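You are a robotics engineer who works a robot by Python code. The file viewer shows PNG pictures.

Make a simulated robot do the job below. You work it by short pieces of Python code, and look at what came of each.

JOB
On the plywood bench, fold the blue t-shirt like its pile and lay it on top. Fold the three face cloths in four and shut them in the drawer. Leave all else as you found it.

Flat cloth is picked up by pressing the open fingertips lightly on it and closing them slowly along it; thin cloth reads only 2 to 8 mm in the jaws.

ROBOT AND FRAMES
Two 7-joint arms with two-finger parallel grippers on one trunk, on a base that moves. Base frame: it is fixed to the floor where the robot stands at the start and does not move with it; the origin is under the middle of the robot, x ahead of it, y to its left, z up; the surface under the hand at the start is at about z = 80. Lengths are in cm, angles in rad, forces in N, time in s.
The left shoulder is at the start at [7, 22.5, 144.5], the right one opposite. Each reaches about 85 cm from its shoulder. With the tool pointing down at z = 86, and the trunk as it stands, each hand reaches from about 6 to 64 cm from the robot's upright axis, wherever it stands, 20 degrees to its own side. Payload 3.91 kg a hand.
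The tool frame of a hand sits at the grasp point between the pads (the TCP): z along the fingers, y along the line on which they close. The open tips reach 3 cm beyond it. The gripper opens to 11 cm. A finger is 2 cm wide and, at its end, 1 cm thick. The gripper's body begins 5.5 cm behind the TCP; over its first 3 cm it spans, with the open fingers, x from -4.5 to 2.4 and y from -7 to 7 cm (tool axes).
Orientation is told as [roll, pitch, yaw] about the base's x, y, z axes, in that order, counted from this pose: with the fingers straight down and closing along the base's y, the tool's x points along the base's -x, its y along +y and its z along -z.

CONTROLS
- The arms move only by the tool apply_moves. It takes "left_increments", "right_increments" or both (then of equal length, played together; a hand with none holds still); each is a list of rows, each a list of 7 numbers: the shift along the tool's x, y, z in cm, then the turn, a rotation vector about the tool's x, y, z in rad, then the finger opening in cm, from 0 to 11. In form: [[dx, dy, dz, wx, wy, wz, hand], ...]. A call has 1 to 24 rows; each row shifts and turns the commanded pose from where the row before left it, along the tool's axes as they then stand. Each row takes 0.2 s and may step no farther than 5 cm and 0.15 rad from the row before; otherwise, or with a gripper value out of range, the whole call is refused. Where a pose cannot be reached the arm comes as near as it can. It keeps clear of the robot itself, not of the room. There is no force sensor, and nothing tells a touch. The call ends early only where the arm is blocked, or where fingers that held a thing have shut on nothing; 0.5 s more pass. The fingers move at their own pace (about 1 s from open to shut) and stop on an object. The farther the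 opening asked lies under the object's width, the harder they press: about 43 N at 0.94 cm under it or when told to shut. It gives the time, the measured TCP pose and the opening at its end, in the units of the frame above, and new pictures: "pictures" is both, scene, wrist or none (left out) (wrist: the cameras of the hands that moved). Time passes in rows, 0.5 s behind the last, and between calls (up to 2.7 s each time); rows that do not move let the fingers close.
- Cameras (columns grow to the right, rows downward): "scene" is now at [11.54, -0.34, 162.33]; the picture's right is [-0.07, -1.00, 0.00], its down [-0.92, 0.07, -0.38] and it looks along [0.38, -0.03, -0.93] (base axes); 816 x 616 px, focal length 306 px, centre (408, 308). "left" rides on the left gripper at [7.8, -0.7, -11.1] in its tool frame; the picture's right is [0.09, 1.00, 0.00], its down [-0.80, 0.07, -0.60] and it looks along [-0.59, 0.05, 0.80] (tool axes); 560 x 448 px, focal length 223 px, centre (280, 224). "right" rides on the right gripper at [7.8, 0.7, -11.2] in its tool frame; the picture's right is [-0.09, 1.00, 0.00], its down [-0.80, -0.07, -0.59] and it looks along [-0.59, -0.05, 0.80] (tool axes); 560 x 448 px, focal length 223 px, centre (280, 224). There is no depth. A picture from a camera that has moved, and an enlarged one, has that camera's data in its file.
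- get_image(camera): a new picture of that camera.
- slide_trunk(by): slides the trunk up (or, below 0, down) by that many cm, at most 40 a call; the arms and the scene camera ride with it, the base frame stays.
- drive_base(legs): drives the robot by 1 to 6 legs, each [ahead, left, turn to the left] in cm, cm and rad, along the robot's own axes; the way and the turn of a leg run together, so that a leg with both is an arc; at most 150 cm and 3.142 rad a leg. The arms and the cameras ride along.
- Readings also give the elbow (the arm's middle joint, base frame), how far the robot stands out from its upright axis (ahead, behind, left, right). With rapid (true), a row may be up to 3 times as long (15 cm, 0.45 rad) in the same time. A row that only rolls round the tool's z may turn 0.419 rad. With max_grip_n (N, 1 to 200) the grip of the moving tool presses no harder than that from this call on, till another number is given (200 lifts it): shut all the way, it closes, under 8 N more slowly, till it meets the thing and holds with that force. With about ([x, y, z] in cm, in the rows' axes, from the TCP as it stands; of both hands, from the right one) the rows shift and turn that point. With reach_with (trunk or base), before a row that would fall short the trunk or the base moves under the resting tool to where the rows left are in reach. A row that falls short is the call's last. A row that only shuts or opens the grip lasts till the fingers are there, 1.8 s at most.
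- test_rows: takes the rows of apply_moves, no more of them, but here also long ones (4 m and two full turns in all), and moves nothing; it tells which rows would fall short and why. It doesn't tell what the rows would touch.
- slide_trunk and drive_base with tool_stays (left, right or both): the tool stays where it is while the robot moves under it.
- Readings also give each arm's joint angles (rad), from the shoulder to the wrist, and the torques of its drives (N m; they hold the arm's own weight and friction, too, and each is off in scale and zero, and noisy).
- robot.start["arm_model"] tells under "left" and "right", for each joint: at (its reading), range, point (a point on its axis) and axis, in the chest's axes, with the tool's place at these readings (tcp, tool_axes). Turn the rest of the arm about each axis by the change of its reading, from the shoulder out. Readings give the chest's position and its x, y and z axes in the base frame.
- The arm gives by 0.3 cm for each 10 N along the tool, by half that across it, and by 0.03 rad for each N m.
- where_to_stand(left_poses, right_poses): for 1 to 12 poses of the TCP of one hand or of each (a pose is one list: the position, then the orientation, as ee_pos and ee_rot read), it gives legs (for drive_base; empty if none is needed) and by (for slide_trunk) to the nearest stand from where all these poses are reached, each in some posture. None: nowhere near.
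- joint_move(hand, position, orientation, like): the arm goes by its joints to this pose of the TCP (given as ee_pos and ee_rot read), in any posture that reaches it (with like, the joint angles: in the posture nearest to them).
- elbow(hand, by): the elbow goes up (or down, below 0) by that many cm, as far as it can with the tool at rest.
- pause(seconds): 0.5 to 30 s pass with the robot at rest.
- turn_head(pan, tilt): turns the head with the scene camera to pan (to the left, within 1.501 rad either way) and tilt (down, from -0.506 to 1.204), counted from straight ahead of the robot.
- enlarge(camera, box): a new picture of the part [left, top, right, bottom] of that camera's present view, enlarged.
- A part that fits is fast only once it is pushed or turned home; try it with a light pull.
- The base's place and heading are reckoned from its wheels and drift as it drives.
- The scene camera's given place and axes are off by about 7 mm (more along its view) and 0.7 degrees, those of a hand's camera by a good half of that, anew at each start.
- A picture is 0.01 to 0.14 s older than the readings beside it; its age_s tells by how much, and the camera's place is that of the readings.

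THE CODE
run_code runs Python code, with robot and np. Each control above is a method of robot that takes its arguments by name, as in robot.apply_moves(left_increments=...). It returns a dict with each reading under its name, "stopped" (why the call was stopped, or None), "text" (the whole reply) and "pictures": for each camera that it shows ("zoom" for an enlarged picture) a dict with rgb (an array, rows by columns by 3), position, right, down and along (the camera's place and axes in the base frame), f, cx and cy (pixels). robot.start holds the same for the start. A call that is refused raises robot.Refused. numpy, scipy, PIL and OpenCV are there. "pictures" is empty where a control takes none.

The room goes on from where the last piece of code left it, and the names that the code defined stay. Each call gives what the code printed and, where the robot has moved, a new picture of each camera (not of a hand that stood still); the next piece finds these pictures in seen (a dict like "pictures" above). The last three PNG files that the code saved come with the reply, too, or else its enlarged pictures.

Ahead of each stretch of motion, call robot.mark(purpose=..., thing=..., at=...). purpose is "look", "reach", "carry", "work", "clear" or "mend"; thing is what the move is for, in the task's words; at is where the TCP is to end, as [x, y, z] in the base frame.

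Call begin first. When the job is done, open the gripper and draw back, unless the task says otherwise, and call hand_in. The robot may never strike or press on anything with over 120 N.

Request:
begin()

```text
The code runs in /workdir/runs/start0.
time: 0.0
left_ee_pos: [47.26, 29.1, 91.1]
left_ee_rot: [0.0, 0.003, -0.002]
left_opening: 11.02
left_joint angles: [0.091, 0.021, 0.171, 1.408, -0.075, -1.499, -0.099]
left_joint torques: [10.29, 0.74, -0.55, 9.18, -0.11, 0.17, -0.09]
left_elbow: [11.7, 23.5, 114.8]
right_ee_pos: [43.25, -9.79, 99.17]
right_ee_rot: [0.0, 0.0, 0.0]
right_opening: 11.02
right_joint angles: [0.005, -0.007, -0.328, 1.724, -0.037, -1.73, 0.365]
right_joint torques: [6.53, -1.88, -0.43, 7.93, 0.17, 0.12, -0.08]
right_elbow: [9.0, -21.6, 114.5]
trunk travel left (down, up): [-94.0, 0.0]
robot x, y, heading: [0.04, 0.08, 0.002]
stands out: [52.0, 26.0, 36.0, 28.0]
chest position: [0.44, 0.08, 144.48]
chest axes: [[1.0, 0.0, -0.003], [0.0, 1.0, -0.0006], [0.003, 0.0006, 1.0]]
head pan, tilt: [-0.072, 1.178]
at 0 s; pictures: scene, right, left
```

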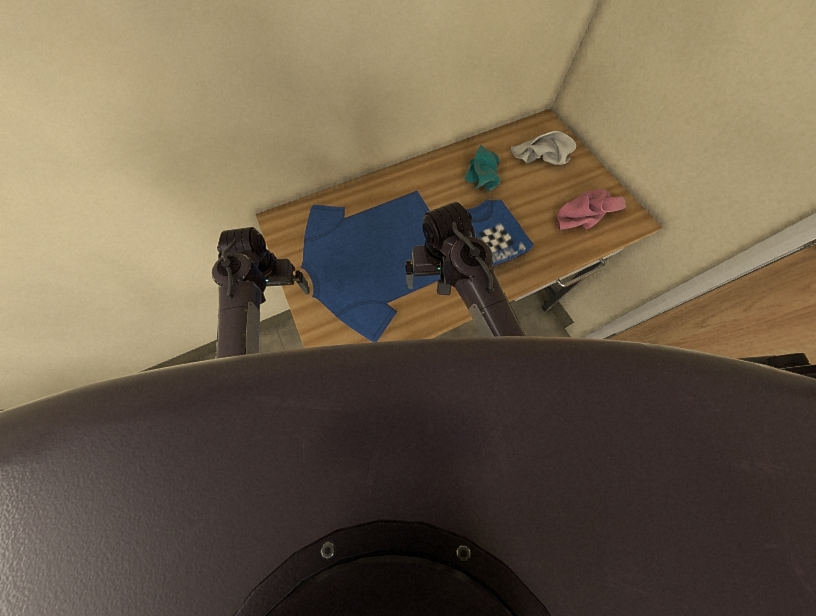

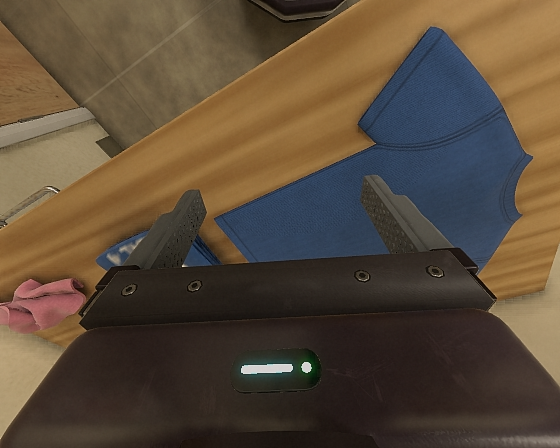

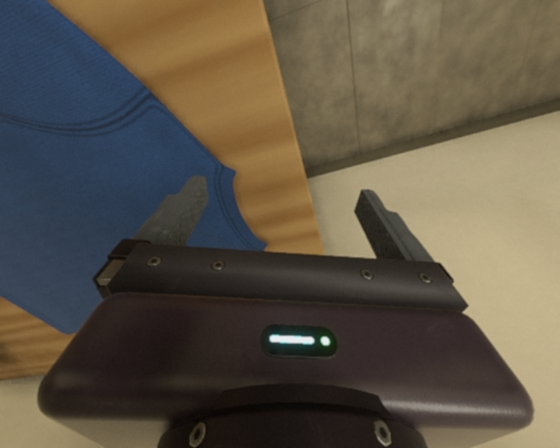

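```python
print(robot.start.keys())
for k,v in robot.start['pictures'].items():
    print(k,{a:(b if a!='rgb' else b.shape) for a,b in v.items()})
print(robot.start['arm_model'])
r=robot.enlarge(camera='scene',box=[240,90,680,370])
r=robot.enlarge(camera='scene',box=[440,170,580,290])
r=robot.enlarge(camera='scene',box=[490,200,680,350])
```

```text
dict_keys(['stopped', 'text', 'time', 'left_ee_pos', 'left_ee_rot', 'left_opening', 'left_joint angles', 'left_joint torques', 'left_elbow', 'right_ee_pos', 'right_ee_rot', 'right_opening', 'right_joint angles', 'right_joint torques', 'right_elbow', 'trunk travel left (down, up)', 'robot x, y, heading', 'stands out', 'chest position', 'chest axes', 'head pan, tilt', 'pictures', 'arm_model'])
scene {'position': array([ 11.54,  -0.34, 162.33]), 'right': array([-7.130e-02, -9.975e-01,  8.000e-04]), 'down': array([-0.9227,  0.0657, -0.3798]), 'along': array([ 0.3788, -0.0278, -0.9251]), 'f': 305.9, 'cx': 408.0, 'cy': 308.0, 'age_s': 0.123, 'rgb': (616, 816, 3)}
right {'position': array([ 35.41,  -9.06, 110.25]), 'right': array([ 8.730e-02,  9.962e-01, -6.000e-04]), 'down': array([ 0.8014, -0.0698,  0.594 ]), 'along': array([ 0.5917, -0.0524, -0.8044]), 'f': 222.6, 'cx': 280.0, 'cy': 224.0, 'age_s': 0.109, 'rgb': (448, 560, 3)}
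left {'position': array([ 39.47,  28.42, 102.28]), 'right': array([-8.640e-02,  9.963e-01, -5.000e-04]), 'down': array([0.8027, 0.0699, 0.5924]), 'along': array([ 0.5902,  0.0508, -0.8057]), 'f': 222.6, 'cx': 280.0, 'cy': 224.0, 'age_s': 0.136, 'rgb': (448, 560, 3)}
{'left': {'at': [0.08988, 0.02094, 0.17034, 1.40813, -0.07435, -1.49976, -0.09948], 'range': [[-1.15192, 2.96706], [-0.40143, 2.56563], [-2.56563, 2.56563], [0.03491, 2.51327], [-1.46608, 1.46608], [-2.00713, 2.00713], [-3.00197, 3.00197]], 'point': [[6.56, 15.42, 0.05], [6.56, 22.42, 0.05], [7.4, 22.61, -8.91], [11.31, 23.4, -29.62], [39.19, 28.26, -33.53], [46.64, 28.99, -34.04], [46.65, 28.99, -39.54]], 'axis': [[0.0, -1.0, -0.0006], [0.9957, -0.0001, 0.0929], [-0.0928, -0.0216, 0.9954], [0.1708, -0.9853, -0.0054], [0.0672, 0.0062, 0.9977], [0.0973, -0.9953, -0.0004], [-0.0035, -0.0008, 1.0]], 'slides': [False, False, False, False, False, False, False], 'tcp': [46.7, 29.0, -53.04], 'tool_axes': [[-1.0, 0.002, -0.0035], [0.002, 1.0, 0.0008], [0.0035, 0.0008, -1.0]]}, 'right': {'at': [0.00524, -0.00733, -0.32795, 1.72456, -0.03665, -1.7298, 0.36408], 'range': [[-1.15192, 2.96706], [-0.40143, 2.56563], [-2.56563, 2.56563], [0.03491, 2.51327], [-1.46608, 1.46608], [-2.00713, 2.00713], [-3.00197, 3.00197]], 'point': [[6.56, -15.58, 0.03], [6.56, -22.58, 0.03], [6.63, -22.51, -8.97], [8.7, -21.7, -29.95], [35.63, -12.55, -27.27], [42.55, -9.92, -26.04], [42.57, -9.91, -31.54]], 'axis': [[0.0, -1.0, -0.0006], [-1.0, 0.0, -0.0082], [0.0082, 0.0079, -0.9999], [0.3221, -0.9467, -0.0048], [0.1531, 0.0571, -0.9866], [0.3561, -0.9345, 0.0012], [0.0053, 0.0008, -1.0]], 'slides': [False, False, False, False, False, False, False], 'tcp': [42.65, -9.9, -45.04], 'tool_axes': [[-1.0, 0.0, -0.0053], [0.0, 1.0, 0.0008], [0.0053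, 0.0008, -1.0]]}}
at 0 s; pictures: 002_zoom.png, 003_zoom.png, 004_zoom.png
```

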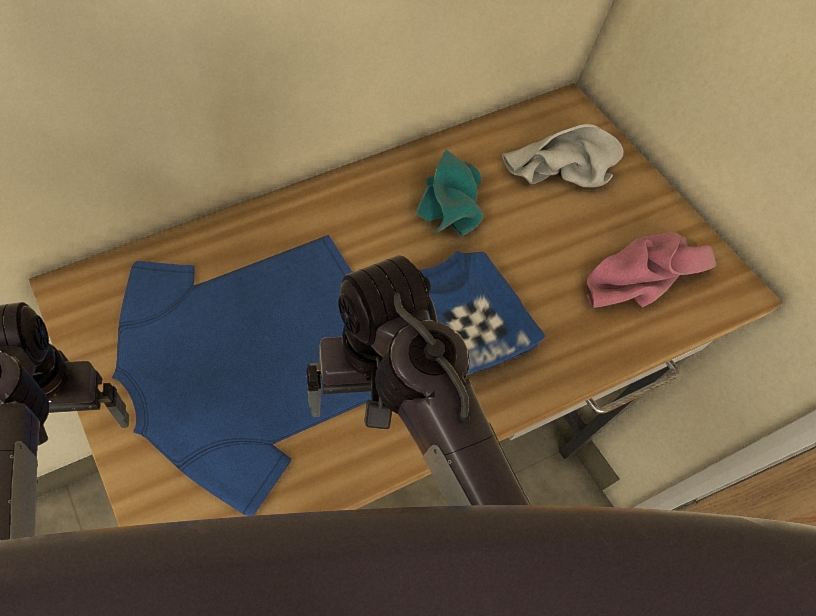

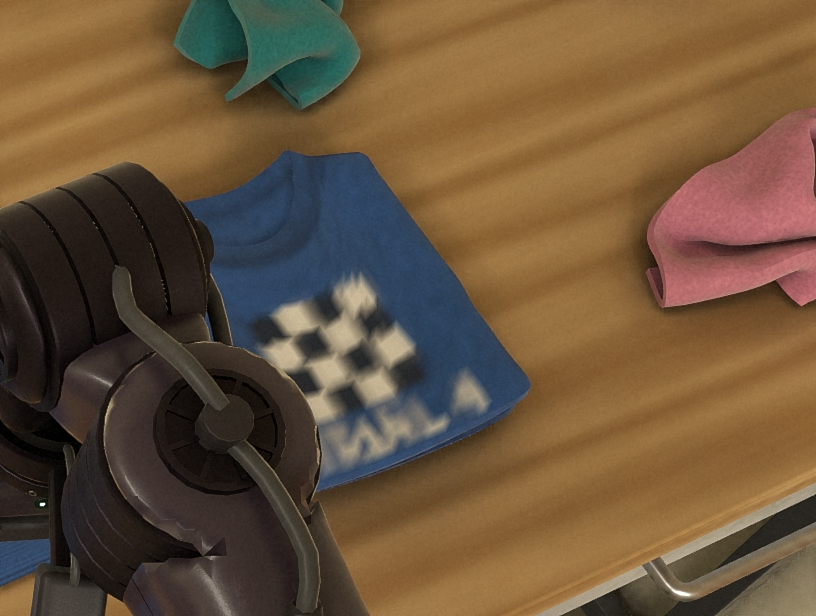

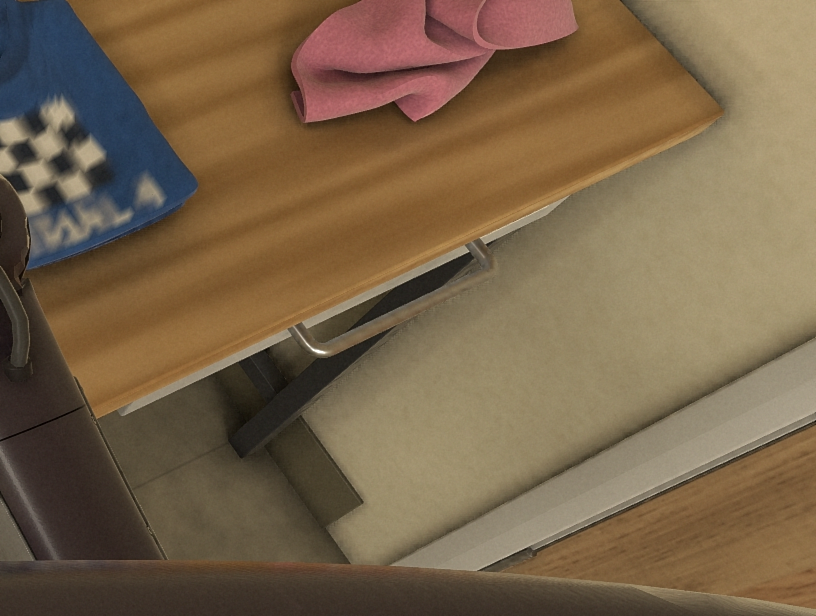

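```python
import cv2
from PIL import Image, ImageDraw
from scipy.spatial.transform import Rotation as Rot
np.set_printoptions(precision=2,suppress=True)
def ray(p,u,v):
    d=np.array(p['along'])+np.array(p['right'])*(u-p['cx'])/p['f']+np.array(p['down'])*(v-p['cy'])/p['f']
    return np.array(p['position']),d/np.linalg.norm(d)
def bp(p,u,v,z=80):
    o,d=ray(p,u,v); return o+d*(z-o[2])/d[2]
def proj(p,X):
    X=np.asarray(X,float)-np.array(p['position'])
    z=X@np.array(p['along'])
    return np.stack([p['cx']+p['f']*(X@np.array(p['right']))/z,p['cy']+p['f']*(X@np.array(p['down']))/z],-1)
def tri(obs):
    A=np.zeros((3,3));b=np.zeros(3)
    for p,u,v in obs:
        o,d=ray(p,u,v);M=np.eye(3)-np.outer(d,d);A+=M;b+=M@o
    X=np.linalg.solve(A,b)
    return X,[np.linalg.norm(np.cross(X-ray(p,u,v)[0],ray(p,u,v)[1])) for p,u,v in obs]
S0=robot.start['pictures']
s=S0['scene']
for n,uv in dict(bl=(256,214),br=(552,109),fr=(662,228),fl=(303,347),f2=(430,338),f3=(515,301)).items(): print(n,bp(s,*uv))
print(tri([(s,375.5,341),(S0['right'],431,27)]))
print(tri([(s,396.5,311),(S0['right'],358,125)]))
print(tri([(s,256,214),(S0['right'],545,294)]))
print(tri([(s,313,296),(S0['right'],533,158),(S0['left'],235,171)]))
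```

```text
bl [82.57 45.23 80.  ]
br [126.41 -65.96  80.  ]
fr [ 67.51 -87.47  80.  ]
fl [35.69 26.97 80.  ]
f2 [35.77 -8.3  80.  ]
f3 [ 45.24 -34.33  80.  ]
(array([34.78,  6.25, 81.72]), [np.float64(0.8354012014641152), np.float64(0.8354012014641208)])
(array([43.32,  0.24, 81.25]), [np.float64(0.7532835683695073), np.float64(0.7532835683694971)])
(array([82.07, 45.22, 80.13]), [np.float64(0.33403520069471065), np.float64(0.3340352006947312)])
(array([49.65, 24.56, 80.56]), [np.float64(1.0416889263018023), np.float64(0.47642260209759146), np.float64(0.5675274427869507)])
at 0 s; pictures: none, as the robot has not moved
```

```python
TH=0.378
EA=np.array([np.cos(TH),np.sin(TH),0]);EB=np.array([-np.sin(TH),np.cos(TH),0]);EZ=np.array([0,0,1.])
def W(a,b,z): return a*EA+b*EB+z*EZ
def B(X): X=np.asarray(X,float); return np.array([X@EA,X@EB,X[2]])
def top(p,name,a0,a1,b0,b1,z=80.3,sc=8,grid=5,save=True):
    H=int((a1-a0)*sc);Wd=int((b1-b0)*sc)
    aa=a1-(np.arange(H)+.5)/sc; bb=b1-(np.arange(Wd)+.5)/sc
    X=aa[:,None,None]*EA+bb[None,:,None]*EB+z*EZ
    uv=proj(p,X).astype(np.float32)-0.0
    im=cv2.remap(p['rgb'],uv[...,0],uv[...,1],cv2.INTER_CUBIC)
    raw=im.copy()
    I=Image.fromarray(im);d=ImageDraw.Draw(I,'RGBA')
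    if grid:
      for a in range(int(np.ceil(a0/grid))*grid,int(a1)+1,grid):
        y=(a1-a)*sc;d.line([(0,y),(Wd,y)],fill=(255,255,255,70 if a%10==0 else 30));d.text((2,y),str(a),fill=(255,255,0,255))
      for b in range(int(np.ceil(b0/grid))*grid,int(b1)+1,grid):
        x=(b1-b)*sc;d.line([(x,0),(x,H)],fill=(255,255,255,70 if b%10==0 else 30));d.text((x+1,2),str(b),fill=(255,255,0,255))
    if save: I.save(name)
    return raw
for n,uv in dict(bl=(256,214),br=(552,109),fr=(662,228),fl=(303,347),f2=(430,338),f3=(515,301)).items(): print(n,B(bp(s,*uv)))
z1=robot.enlarge(camera='scene',box=[240,90,680,370])['pictures']['zoom']
top(z1,'t.png',15,100,-115,20,sc=9)
print(B([0,0,0]))
```

```text
bl [93.43 11.56 80.  ]
br [  93.14 -107.96   80.  ]
fr [  30.46 -106.21   80.  ]
fl [43.12 11.89 80.  ]
f2 [ 30.18 -20.92  80.  ]
f3 [ 29.37 -48.6   80.  ]
[0. 0. 0.]
at 0 s; pictures: t.png
```

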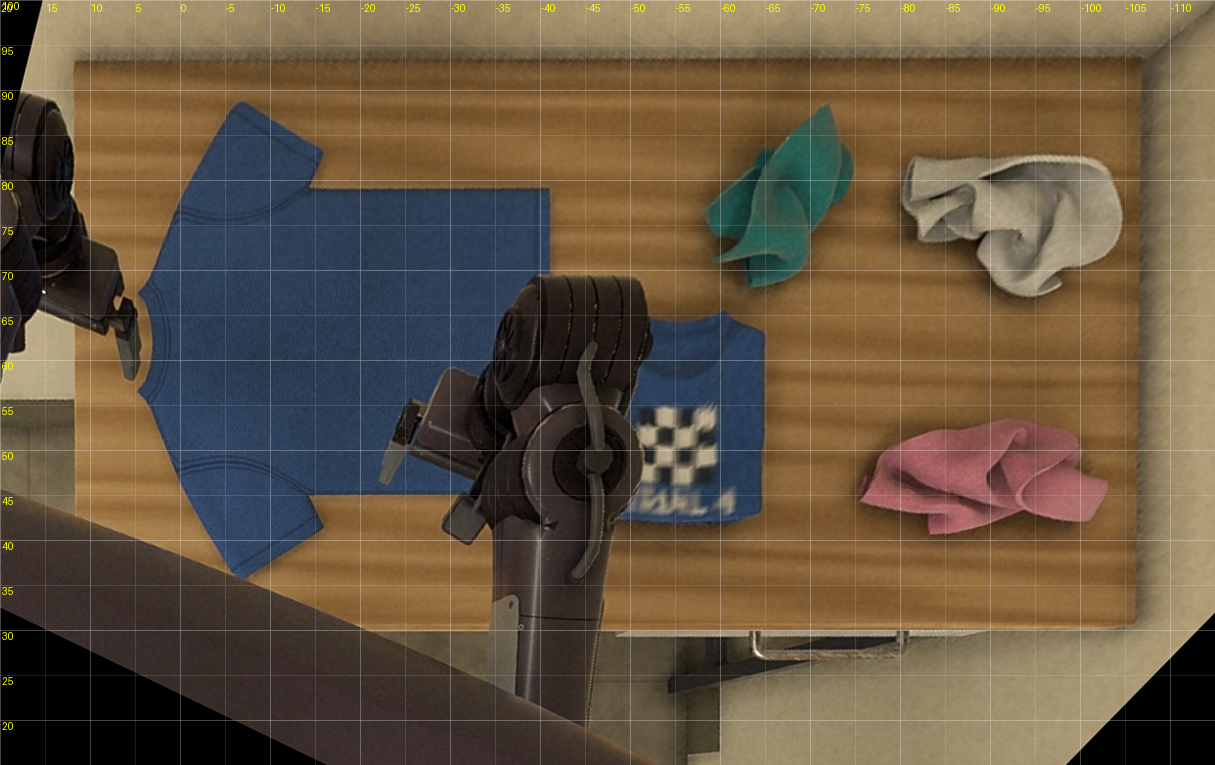

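```python
r=robot.enlarge(camera='right',box=[170,0,420,140])
r=robot.enlarge(camera='scene',box=[270,190,450,345])
r=robot.enlarge(camera='scene',box=[455,115,640,240])
R0=S0['right']
for z in (10,20,30):
    print(z,[bp(R0,u,v,z) for u,v in [(250,0),(280,20),(330,15),(352,0)]])
```

```text
10 [array([ 19.21, -17.38,  10.  ]), array([24.8, -8.2, 10. ]), array([25.02,  8.37, 10.  ]), array([22.08, 15.25, 10.  ])]
20 [array([ 20.83, -16.55,  20.  ]), array([25.86, -8.29, 20.  ]), array([26.06,  6.63, 20.  ]), array([23.41, 12.83, 20.  ])]
30 [array([ 22.45, -15.72,  30.  ]), array([26.92, -8.37, 30.  ]), array([27.1,  4.9, 30. ]), array([24.74, 10.4 , 30.  ])]
at 0 s; pictures: 006_zoom.png, 007_zoom.png, 008_zoom.png
```

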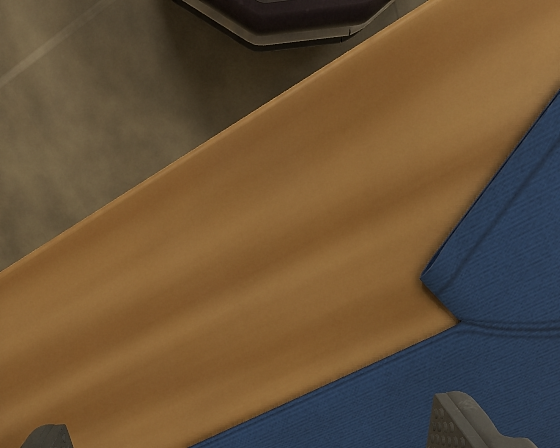

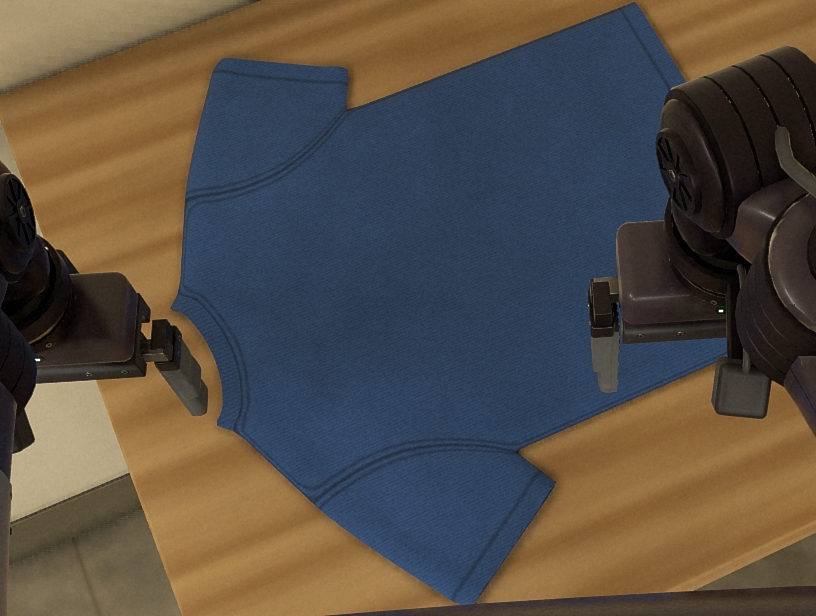

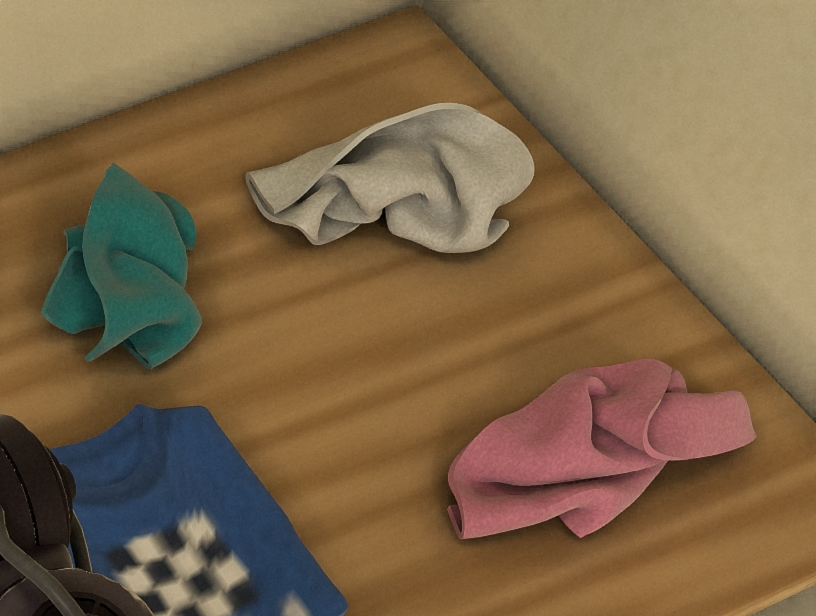

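```python
ST=dict(robot.start)
def upd(r):
    for k,v in r.items():
        if k not in('pictures','text'): ST[k]=v
    if r.get('stopped'): print('STOPPED',r['stopped'])
    return r
def base():
    x,y,h=ST['robot x, y, heading']; p=B([x,y,0]); return np.array([p[0],p[1],h-TH])
def leg_to(a,b,hd=0,frm=None):
    x,y,h=ST['robot x, y, heading'] if frm is None else frm
    d=(W(a,b,0)-np.array([x,y,0]))[:2]
    d=np.array([[np.cos(h),np.sin(h)],[-np.sin(h),np.cos(h)]])@d
    t=TH+hd-h
    if abs(t)>1e-4:
        V=np.array([[np.sin(t),-(1-np.cos(t))],[1-np.cos(t),np.sin(t)]])/t
        d=np.linalg.solve(V,d)
    return [float(d[0]),float(d[1]),float(t)]
lg=leg_to(1,-22);print(lg)
robot.mark(purpose='reach',thing='blue t-shirt',at=W(48,7,91).tolist())
r=upd(robot.drive_base(legs=[lg]));print(r['text']);print(base())
z1=robot.enlarge(camera='scene',box=[230,100,650,380])['pictures']['zoom']
top(z1,'t.png',15,100,-115,20,sc=9)
```

```text
[5.069480219112876, -21.623623871220992, 0.376]
time: 2.3
left_ee_pos: [42.56, 24.04, 91.15]
left_ee_rot: [0.0, 0.003, 0.37]
left_opening: 11.02
left_joint angles: [0.091, 0.021, 0.169, 1.408, -0.075, -1.501, -0.099]
left_joint torques: [9.81, 1.22, -0.15, 9.16, -0.11, 0.14, -0.12]
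left_elbow: [11.4, 6.0, 114.8]
right_ee_pos: [52.92, -13.66, 99.16]
right_ee_rot: [0.0, 0.002, 0.372]
right_opening: 11.02
right_joint angles: [0.005, -0.007, -0.328, 1.724, -0.037, -1.731, 0.365]
right_joint torques: [6.26, -2.17, -0.73, 8.28, 0.18, 0.08, -0.04]
right_elbow: [25.3, -37.0, 114.5]
trunk travel left (down, up): [-94.0, 0.0]
robot x, y, heading: [9.01, -20.17, 0.37]
stands out: [52.0, 26.0, 36.0, 28.0]
chest position: [9.47, -20.02, 144.48]
chest axes: [[0.9317, 0.3631, -0.0033], [-0.3631, 0.9317, 0.0004], [0.0032, 0.0008, 1.0]]
head pan, tilt: [-0.072, 1.178]
[  0.93 -22.07  -0.01]
at 2 s; pictures: scene, right, left, t.png
```

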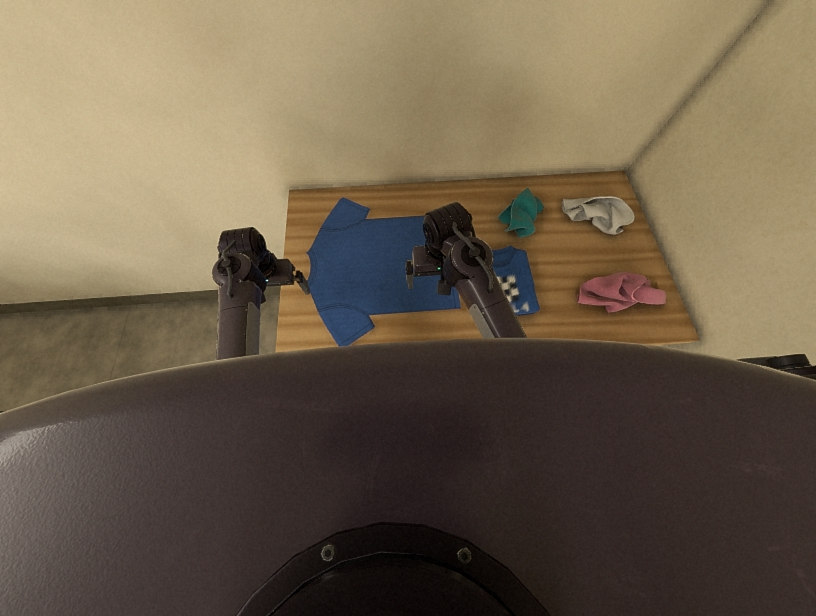

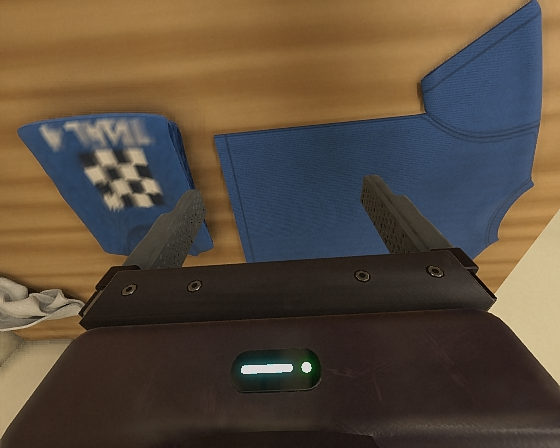

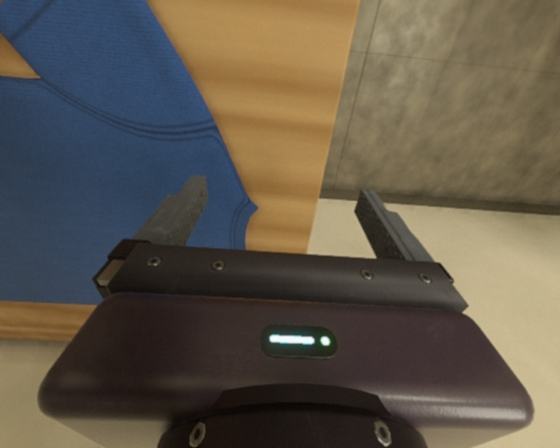

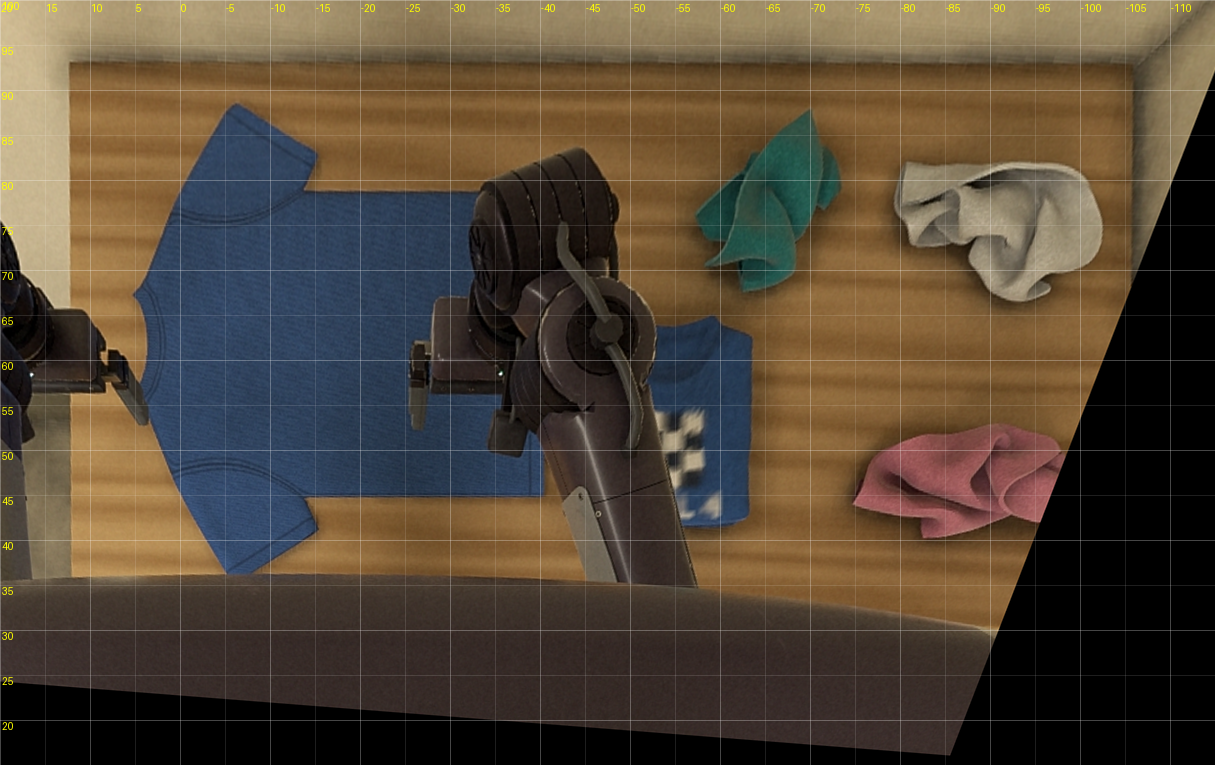

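```python
S1=dict(seen)
zr=robot.enlarge(camera='right',box=[0,90,260,298])['pictures']['zoom']
Image.fromarray(zr['rgb']).resize((1120,896),Image.BICUBIC).save('a.png')
top(S1['right'],'b.png',30,75,-70,10,z=80.2,sc=12)
top(S1['left'],'c.png',30,75,-20,20,z=80.2,sc=16)
print({k:v for k,v in zr.items() if k!='rgb'})
R1=S1['right'];L1=S1['left'];L0=S0['left']
def tb(o):
    X,e=tri(o);print(B(X),np.array(e))
tb([(R0,215,218),(R1,214,135)])
tb([(R0,376,145),(R1,424,113)])
tb([(R0,533,158),(R1,533,185),(L0,235,171),(L1,257,208)])
tb([(L0,148,91),(L1,216,124)])
```

```text
{'position': array([ 45.39, -15.82, 110.26]), 'right': array([-0.28,  0.96, -0.  ]), 'down': array([0.77, 0.23, 0.59]), 'along': array([ 0.57,  0.17, -0.81]), 'f': 479.5, 'cx': 603.1, 'cy': 288.6, 'age_s': 0.124}
[ 43.49 -40.7   79.96] [0.13 0.13]
[ 43.3  -14.29  80.24] [0.13 0.13]
[54.75  4.55 80.25] [0.1  0.05 0.09 0.12]
[45.91  0.41 80.11] [0.05 0.05]
at 2 s; pictures: a.png, b.png, c.png
```

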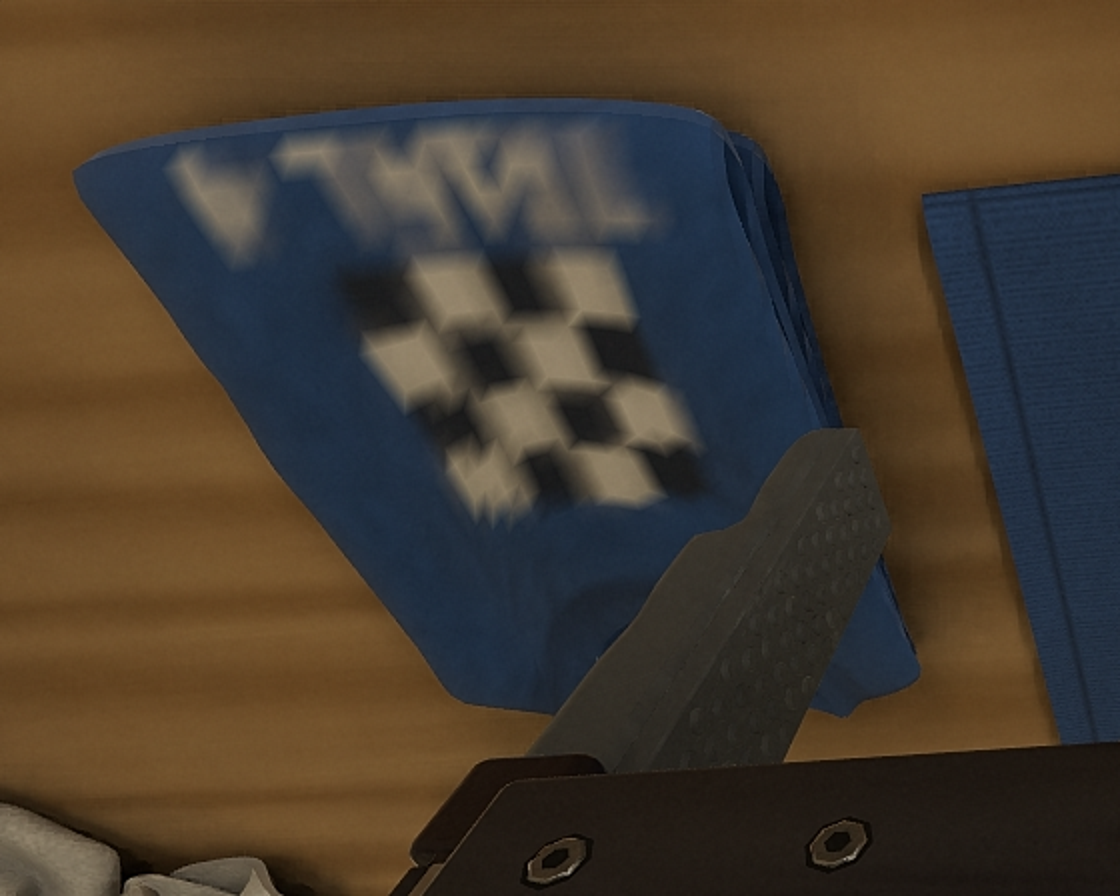

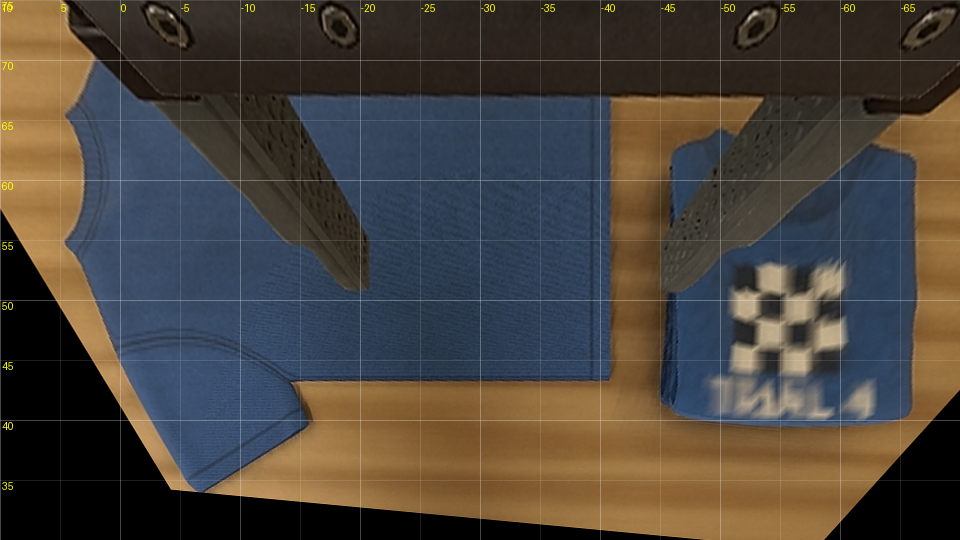

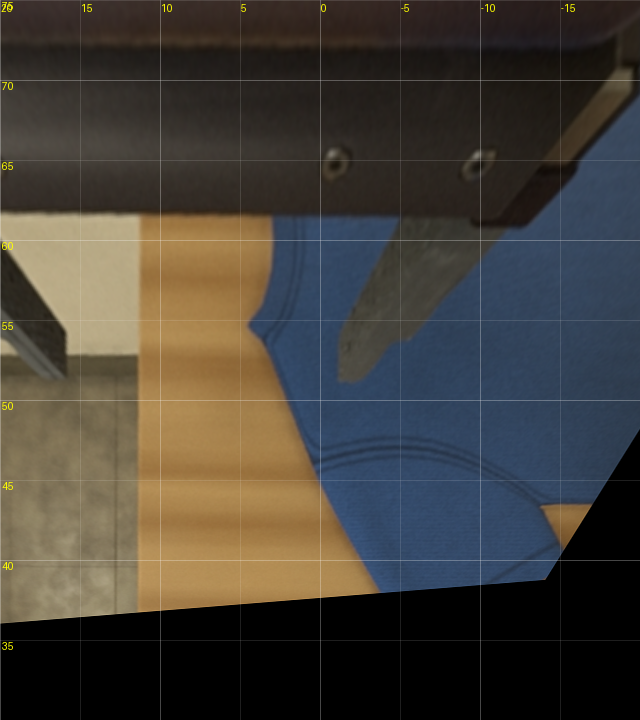

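```python
za=robot.enlarge(camera='scene',box=[270,185,490,351])['pictures']['zoom']
zb=robot.enlarge(camera='scene',box=[440,230,560,321])['pictures']['zoom']
zc=robot.enlarge(camera='right',box=[340,0,560,260])['pictures']['zoom']
print(zc['rgb'].shape)
```

```text
(448, 560, 3)
at 2 s; pictures: 013_zoom.png, 014_zoom.png, 015_zoom.png
```

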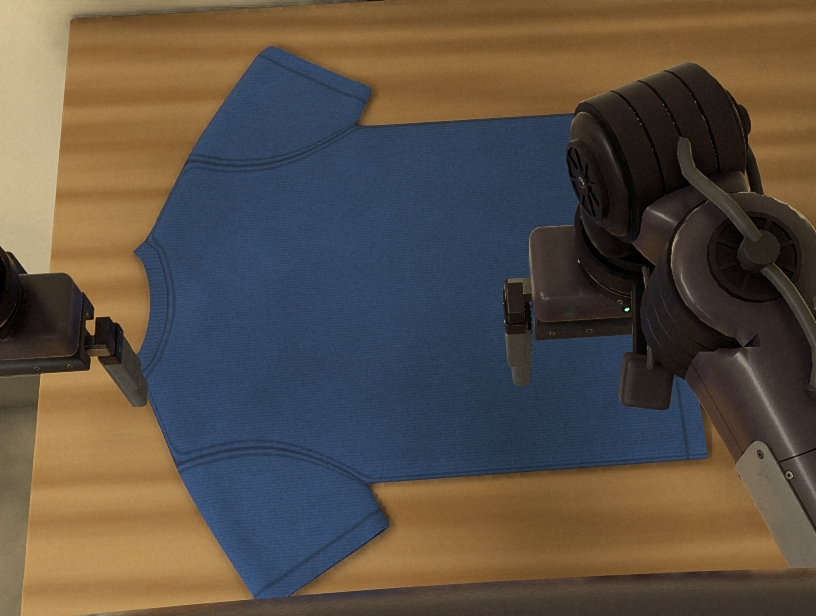

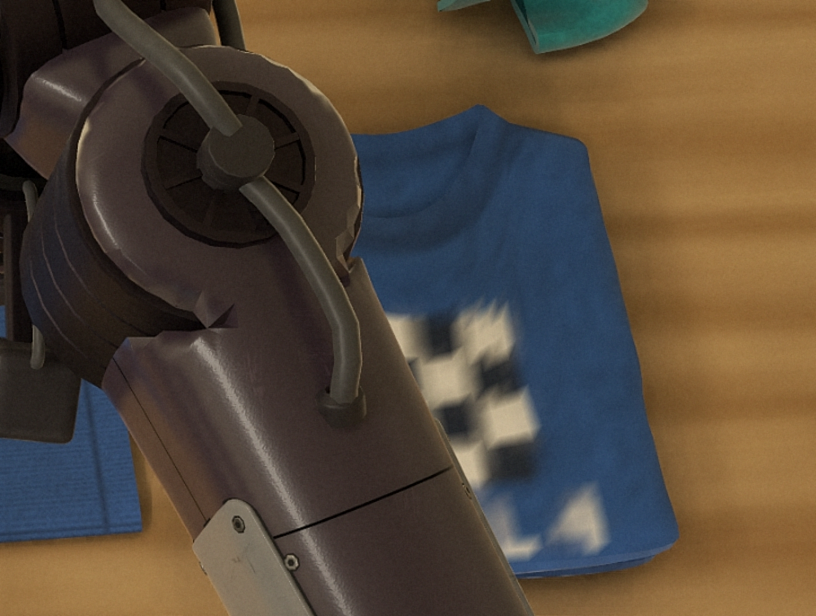

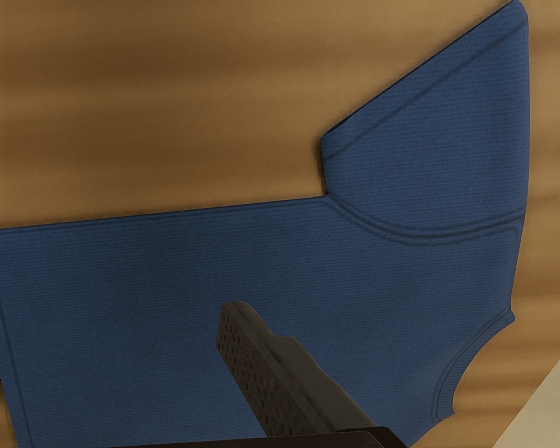

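```python
from scipy.optimize import least_squares
pts=[(bp(zr,923/2,195/2,80.2),(za,709,457)),
     (bp(zc,327,195,80.2),(za,371,483)),
     (bp(zc,321,138,80.4),(za,389,526)),
     (bp(zc,515,320,80.2),None),
     (bp(zc,455,414,80.2),(za,133,253)),
     (bp(zc,525,208,80.2),(za,178,467)),
     (bp(R0,545,294,80.0),(za,71,18))]
for X,o in pts: print(B(X), None if o is None else B(bp(*o,z=X[2])))
def corr(p,c):
    M=np.stack([p['right'],p['down'],p['along']],1).astype(float)
    q=dict(p);M2=M@Rot.from_rotvec(c[:3]).as_matrix()
    q['right'],q['down'],q['along']=M2.T
    q['position']=np.array(p['position'])+M@c[3:]
    return q
def res(c):
    e=[]
    for i,(X,o) in enumerate(pts):
        if o is None: continue
        w=1/0.15 if i<6 else 1/0.6
        e+=list((bp(corr(o[0],c),o[1],o[2],X[2])-X)[:2]*w)
    return np.r_[e,c[:3]/0.009,c[3:]/np.array([.5,.5,.9])]
f=least_squares(res,np.zeros(6));CS=f.x;print(CS[:3]*57.3,CS[3:],f.fun)
zac=corr(za,CS);zbc=corr(zb,CS)
for n,uv in dict(ftip=(270,46),fcuff=(373,88),funder=(358,126),fsh=(187,161),neck=(133,253)).items(): print(n,B(bp(zac,*uv,80.2)))
tb([(zbc,678,540),(zr,74/2,175/2)])
tb([(zbc,584,142),(zr,460/2,701/2)])
tb([(zbc,483,404),(zr,415/2,330/2)])
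tb([(zbc,535,475),(zr,335/2,265/2)])
```

```text
[ 43.37 -40.68  80.2 ] [ 44.86 -40.59  80.2 ]
[ 43.24 -14.26  80.2 ] [ 44.73 -14.16  80.2 ]
[ 39.65 -15.75  80.4 ] [ 41.04 -15.44  80.4 ]
[54.88  4.75 80.2 ] None
[65.58  4.78 80.2 ] [67.11  5.25 80.2 ]
[45.46  0.28 80.2 ] [47.24  0.8  80.2 ]
[92.73 11.94 80.  ] [93.43 12.32 80.  ]
[-0.35  0.08  0.02] [ 0.22  0.81 -0.18] [ 0.18 -0.46  0.59 -0.97 -0.5   0.18 -0.83 -0.04  1.42  1.82 -1.84 -1.06
 -0.68  0.16  0.04  0.44  1.63 -0.2 ]
ftip [86.58 -6.63 80.2 ]
fcuff [ 81.09 -15.83  80.2 ]
funder [ 77.03 -14.38  80.2 ]
fsh [74.46  0.56 80.2 ]
neck [65.46  4.82 80.2 ]
[ 39.91 -61.64  83.69] [0.07 0.07]
[ 58.78 -61.91  83.85] [0.07 0.07]
[ 44.85 -53.78  85.81] [0.68 0.68]
[ 42.93 -56.26  83.9 ] [0.13 0.13]
at 2 s; pictures: none, as the robot has not moved
```

```python
for n,uv in dict(nl=(720,122),nmid=(450,100),nr=(74,175),fr=(460,701),fl=(918,675),neckl=(845,716),lmid=(810,410),rmid=(262,450)).items(): print(n,B(bp(zr,uv[0]/2,uv[1]/2,83.8)))
print(B(bp(zbc,480,105,83.9)))
top(R1,'b.png',30,70,-70,-35,z=83.8,sc=20)
AM=robot.start['arm_model']
def fk(h,q,full=False):
    m=AM[h];Rm=np.eye(3);t=np.zeros(3);P=[];A=[]
    for i in range(7):
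        ax=np.array(m['axis'][i]);p=np.array(m['point'][i])
        P.append(Rm@p+t);A.append(Rm@ax)
        Ri=Rot.from_rotvec(ax/np.linalg.norm(ax)*(q[i]-m['at'][i])).as_matrix()
        t=Rm@(p-Ri@p)+t;Rm=Rm@Ri
    pos=Rm@np.array(m['tcp'])+t;Rt=Rm@np.array(m['tool_axes']).T
    return (pos,Rt,np.array(P),np.array(A)) if full else (pos,Rt)
D0=np.diag([-1.,1,-1]);RB=Rot.from_euler('z',TH).as_matrix()
def ori(yaw=0,fwd=0,side=0):
    "bench-frame orientation (deg): yaw about z, then fingers leaned toward +a (fwd) and toward +b (side)"
    return Rot.from_rotvec(np.radians([side,-fwd,0])).as_matrix()@Rot.from_euler('z',yaw,degrees=True).as_matrix()@D0
def meas(h):
    return B(ST[h+'_ee_pos']), RB.T@Rot.from_euler('xyz',ST[h+'_ee_rot']).as_matrix()@D0
def tip(h):
    p,R=meas(h);return p+3*R[:,2]
def ik(h,tp,R,bs=None,zc=None,q0=None):
    bs=base() if bs is None else bs; zc=ST['chest position'][2] if zc is None else zc
    Rc=Rot.from_euler('z',bs[2]).as_matrix()
    p=Rc.T@(np.array(tp)-3*R[:,2]-np.array([bs[0],bs[1],zc]))-[.45,0,0];Rt=Rc.T@R
    rg=np.array(AM[h]['range']);q0=np.array(ST[h+'_joint angles']) if q0 is None else np.array(q0)
    q0=np.clip(q0,rg[:,0]+.06,rg[:,1]-.06)
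    def rs(q):
        a,b=fk(h,q);return np.r_[a-p,30*Rot.from_matrix(b@Rt.T).as_rotvec(),0.15*(q-q0)]
    f=least_squares(rs,q0,bounds=(rg[:,0]+.05,rg[:,1]-.05))
    return f.x,float(np.linalg.norm(f.fun[:6]))
CMD={h:[tip(h),meas(h)[1],11.0] for h in('left','right')}
def sync(h=None):
    for k in ([h] if h else CMD): CMD[k][0]=tip(k);CMD[k][1]=meas(k)[1]
def slerp(Ra,Rb,t): return Ra@Rot.from_rotvec(t*Rot.from_matrix(Ra.T@Rb).as_rotvec()).as_matrix()
def plan(L=None,R=None,step=4.0,ang=0.14):
    "waypoints (tip pos in bench frame, orientation, opening[, min rows]); None keeps the value. Returns pose lists"
    P={k:v for k,v in (('left',L),('right',R)) if v is not None}
    n=max(len(v) for v in P.values());cur={k:list(CMD[k]) for k in P};out={k:[] for k in P}
    for i in range(n):
        tg={};m=1
        for k,v in P.items():
            w=v[i] if i<len(v) and v[i] is not None else (None,None,None)
            t=[np.array(w[0],float) if w[0] is not None else cur[k][0], w[1] if w[1] is not None else cur[k][1], w[2] if w[2] is not None else cur[k][2]]
            tg[k]=t
            d=max(np.linalg.norm(t[0]-cur[k][0]),np.linalg.norm(t[0]-3*t[1][:,2]-cur[k][0]+3*cur[k][1][:,2]))
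            an=Rot.from_matrix(cur[k][1].T@t[1]).magnitude()
            m=max(m,int(np.ceil(d/step-1e-6)),int(np.ceil(an/ang-1e-6)),w[3] if len(w)>3 else 1)
        for k in P:
            for j in range(1,m+1):
                s=j/m;out[k].append([cur[k][0]*(1-s)+tg[k][0]*s,slerp(cur[k][1],tg[k][1],s),cur[k][2]*(1-s)+tg[k][2]*s])
            cur[k]=tg[k]
    return out
def rows(start,ps):
    o=[];c=start
    for p in ps:
        d=c[1].T@((p[0]-3*p[1][:,2])-(c[0]-3*c[1][:,2]));w=Rot.from_matrix(c[1].T@p[1]).as_rotvec()
        o.append([float(x) for x in (*d,*w,np.clip(p[2],0,11))]);c=p
    return o
def status():
    for h in CMD:
        print(h,'tip',tip(h),'err',tip(h)-CMD[h][0],'rot err %.3f'%Rot.from_matrix(meas(h)[1].T@CMD[h][1]).magnitude(),'open',ST[h+'_opening'],'q',np.array(ST[h+'_joint angles']),'tq',np.array(ST[h+'_joint torques']))
    print('base',base(),'chest z',ST['chest position'][2],'t',ST['time'])
def test(L=None,R=None,**kw):
    out=plan(L,R,**kw);n=len(next(iter(out.values())))
    idx=list(range(n)) if n<=24 else sorted(set(np.linspace(0,n-1,24).round().astype(int)))
    r=robot.test_rows(**{k+'_increments':rows(CMD[k],[v[i] for i in idx]) for k,v in out.items()})
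    print(n,'rows:',r['text'][:900]);return r
def go(L=None,R=None,step=4.0,ang=0.14,quiet=False,**kw):
    out=plan(L,R,step,ang);n=len(next(iter(out.values())));r=None
    for i in range(0,n,24):
        r=upd(robot.apply_moves(**{k+'_increments':rows(CMD[k],v[i:i+24]) for k,v in out.items()},**kw))
        for k,v in out.items(): CMD[k]=list(v[min(i+24,n)-1])
        bad=r.get('stopped') or max(np.linalg.norm(tip(k)-CMD[k][0]) for k in out)>1.5
        if bad:
            print('!!',r['text'][:700]);status()
            for k in out: sync(k)
            raise RuntimeError('move ended short')
    if not quiet: status()
    return r
def mark(p,thing,tp): robot.mark(purpose=p,thing=thing,at=[round(float(x),1) for x in W(tp[0],tp[1],tp[2]+3)])
status()
for h in CMD: print(fk(h,ST[h+'_joint angles'])[0], ik(h,*CMD[h][:2]))
```

```text
nl [ 40.3  -44.23  83.8 ]
nmid [ 39.18 -50.77  83.8 ]
nr [ 39.95 -61.58  83.8 ]
fr [ 58.9  -61.97  83.8 ]
fl [ 59.23 -44.34  83.8 ]
neckl [ 61.03 -47.7   83.8 ]
lmid [ 48.34 -44.67  83.8 ]
rmid [ 48.08 -62.17  83.8 ]
[ 60.92 -57.71  83.9 ]
left tip [48.42  6.64 88.15] err [0. 0. 0.] rot err 0.000 open 11.02 q [ 0.09  0.02  0.17  1.41 -0.07 -1.5  -0.1 ] tq [ 9.81  1.22 -0.15  9.16 -0.11  0.14 -0.12]
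right tip [ 44.14 -32.23  96.16] err [0. 0. 0.] rot err 0.000 open 11.02 q [ 0.01 -0.01 -0.33  1.72 -0.04 -1.73  0.36] tq [ 6.26 -2.17 -0.73  8.28  0.18  0.08 -0.04]
base [  0.93 -22.07  -0.01] chest z 144.48 t 2.3
[ 46.74  28.95 -53.  ] (array([ 0.1 ,  0.02,  0.17,  1.39, -0.07, -1.5 , -0.1 ]), 3.303147053492645e-05)
[ 42.61  -9.92 -45.07] (array([ 0.01, -0.01, -0.33,  1.71, -0.04, -1.73,  0.36]), 2.9260130459110228e-05)
at 2 s; pictures: b.png
```

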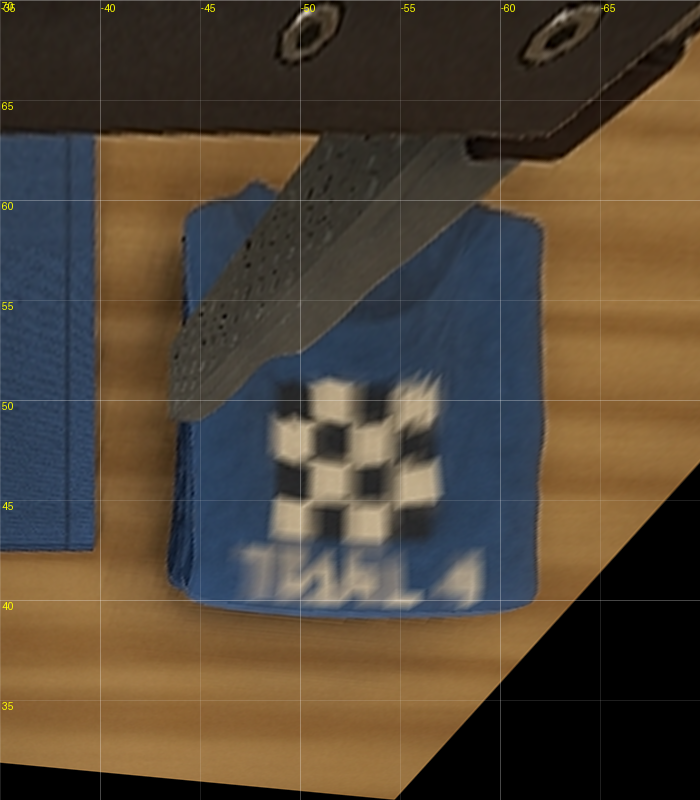

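```python
OL=ori(-90);OR=ori(90)
Lw=[((38.5,-6,85),ori(-75),4.5),((37.4,-7.9,81.3),OL,3.5)]
Rw=[((45.4,-38.5,86),ori(75),4.5),((45.65,-39.3,81.3),OR,3.3)]
test(Lw,Rw)
mark('reach','blue t-shirt',Lw[-1][0])
go(Lw,Rw)
```

```text
12 rows: every row is in reach
left tip [37.38 -7.9  81.29] err [-0.02 -0.   -0.01] rot err 0.005 open 3.5 q [-0.1   0.21 -0.34  1.47 -0.56 -1.26 -0.66] tq [ 6.18 -0.26  0.95  8.72 -0.08  0.22 -0.1 ]
right tip [ 45.59 -39.32  81.36] err [-0.06 -0.02  0.06] rot err 0.006 open 3.3 q [ 0.2   0.23 -0.35  1.16 -0.78 -1.17 -0.52] tq [ 7.75  0.46  1.7   7.06  0.17  0.06 -0.04]
base [  0.93 -22.07  -0.01] chest z 144.53 t 6.5
at 7 s; pictures: scene, right, left
```

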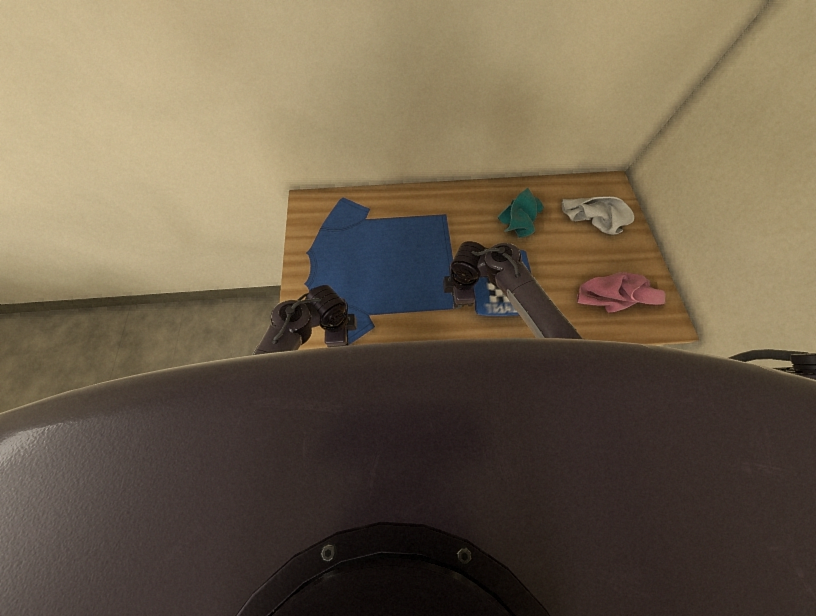

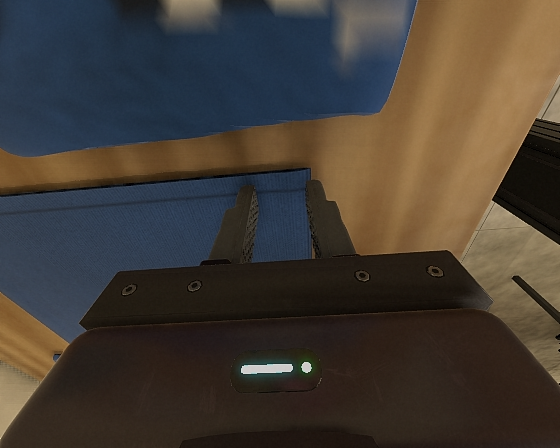

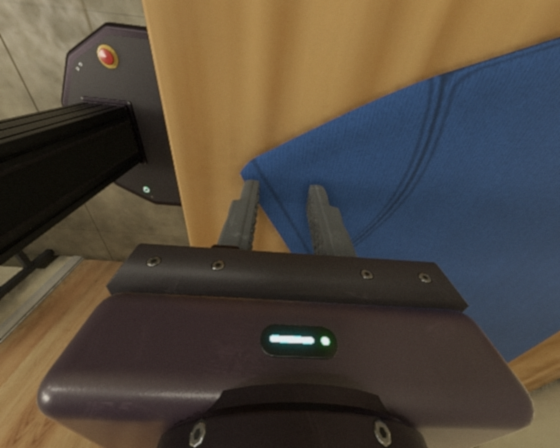

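```python
def zoom(cam,box):
    p=robot.enlarge(camera=cam,box=box)['pictures']['zoom']
    return corr(p,CS) if cam=='scene' else p
def pair(ps,name='p.png',sc=1):
    ims=[p['rgb'] if isinstance(p,dict) else p for p in ps];H=max(i.shape[0] for i in ims)
    I=Image.fromarray(np.hstack([np.pad(i,((0,H-i.shape[0]),(0,0),(0,0))) for i in ims]))
    if sc!=1: I=I.resize((int(I.width*sc),int(I.height*sc)),Image.BICUBIC)
    I.save(name)
def tips2(box=[200,130,360,258],name='p.png'):
    a=zoom('left',box);b=zoom('right',box);pair([a,b],name);return a,b
def PB(p,X): return proj(p,W(*X))
def BP(p,u,v,z=80.2): return B(bp(p,u,v,z))
a,b=tips2()
l=seen['left'];r_=seen['right']
for z in (15,25,30): print(z,BP(l,133,105,z),BP(l,143,160,z),BP(l,80,100,z))
print('edge',BP(l,143,0,80),BP(l,188,240,80),BP(r_,535,120,80))
print(BP(r_,310,169),BP(r_,313,255),BP(l,243,173),BP(l,310,253))
for h,p in (('left',a),('right',b)):
    t=tip(h);R=meas(h)[1];o=ST[h+'_opening']/2
    print(h,[PB(p,t+R[:,1]*s*o+R[:,0]*x) for s in(-1,1) for x in (-1,1)])
```

```text
15 [ -9.73 -16.25  15.  ] [-11.56 -34.72  15.  ] [-26.18 -16.3   15.  ]
25 [ -3.95 -14.24  25.  ] [ -5.56 -30.41  25.  ] [-18.36 -14.28  25.  ]
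30 [ -1.06 -13.23  30.  ] [ -2.55 -28.26  30.  ] [-14.45 -13.27  30.  ]
edge [29.73  1.66 80.  ] [ 29.5  -14.06  80.  ] [ 28.86 -42.48  80.  ]
[ 43.29 -40.59  80.2 ] [ 43.12 -31.96  80.2 ] [34.6  -6.96 80.2 ] [ 40.82 -14.47  80.2 ]
left [array([193.16, 261.45]), array([195.4 , 175.06]), array([356.38, 273.66]), array([371.04, 189.23])]
right [array([206.62, 274.51]), array([192.2 , 189.65]), array([361.29, 263.02]), array([358.7 , 176.32])]
at 7 s; pictures: p.png
```

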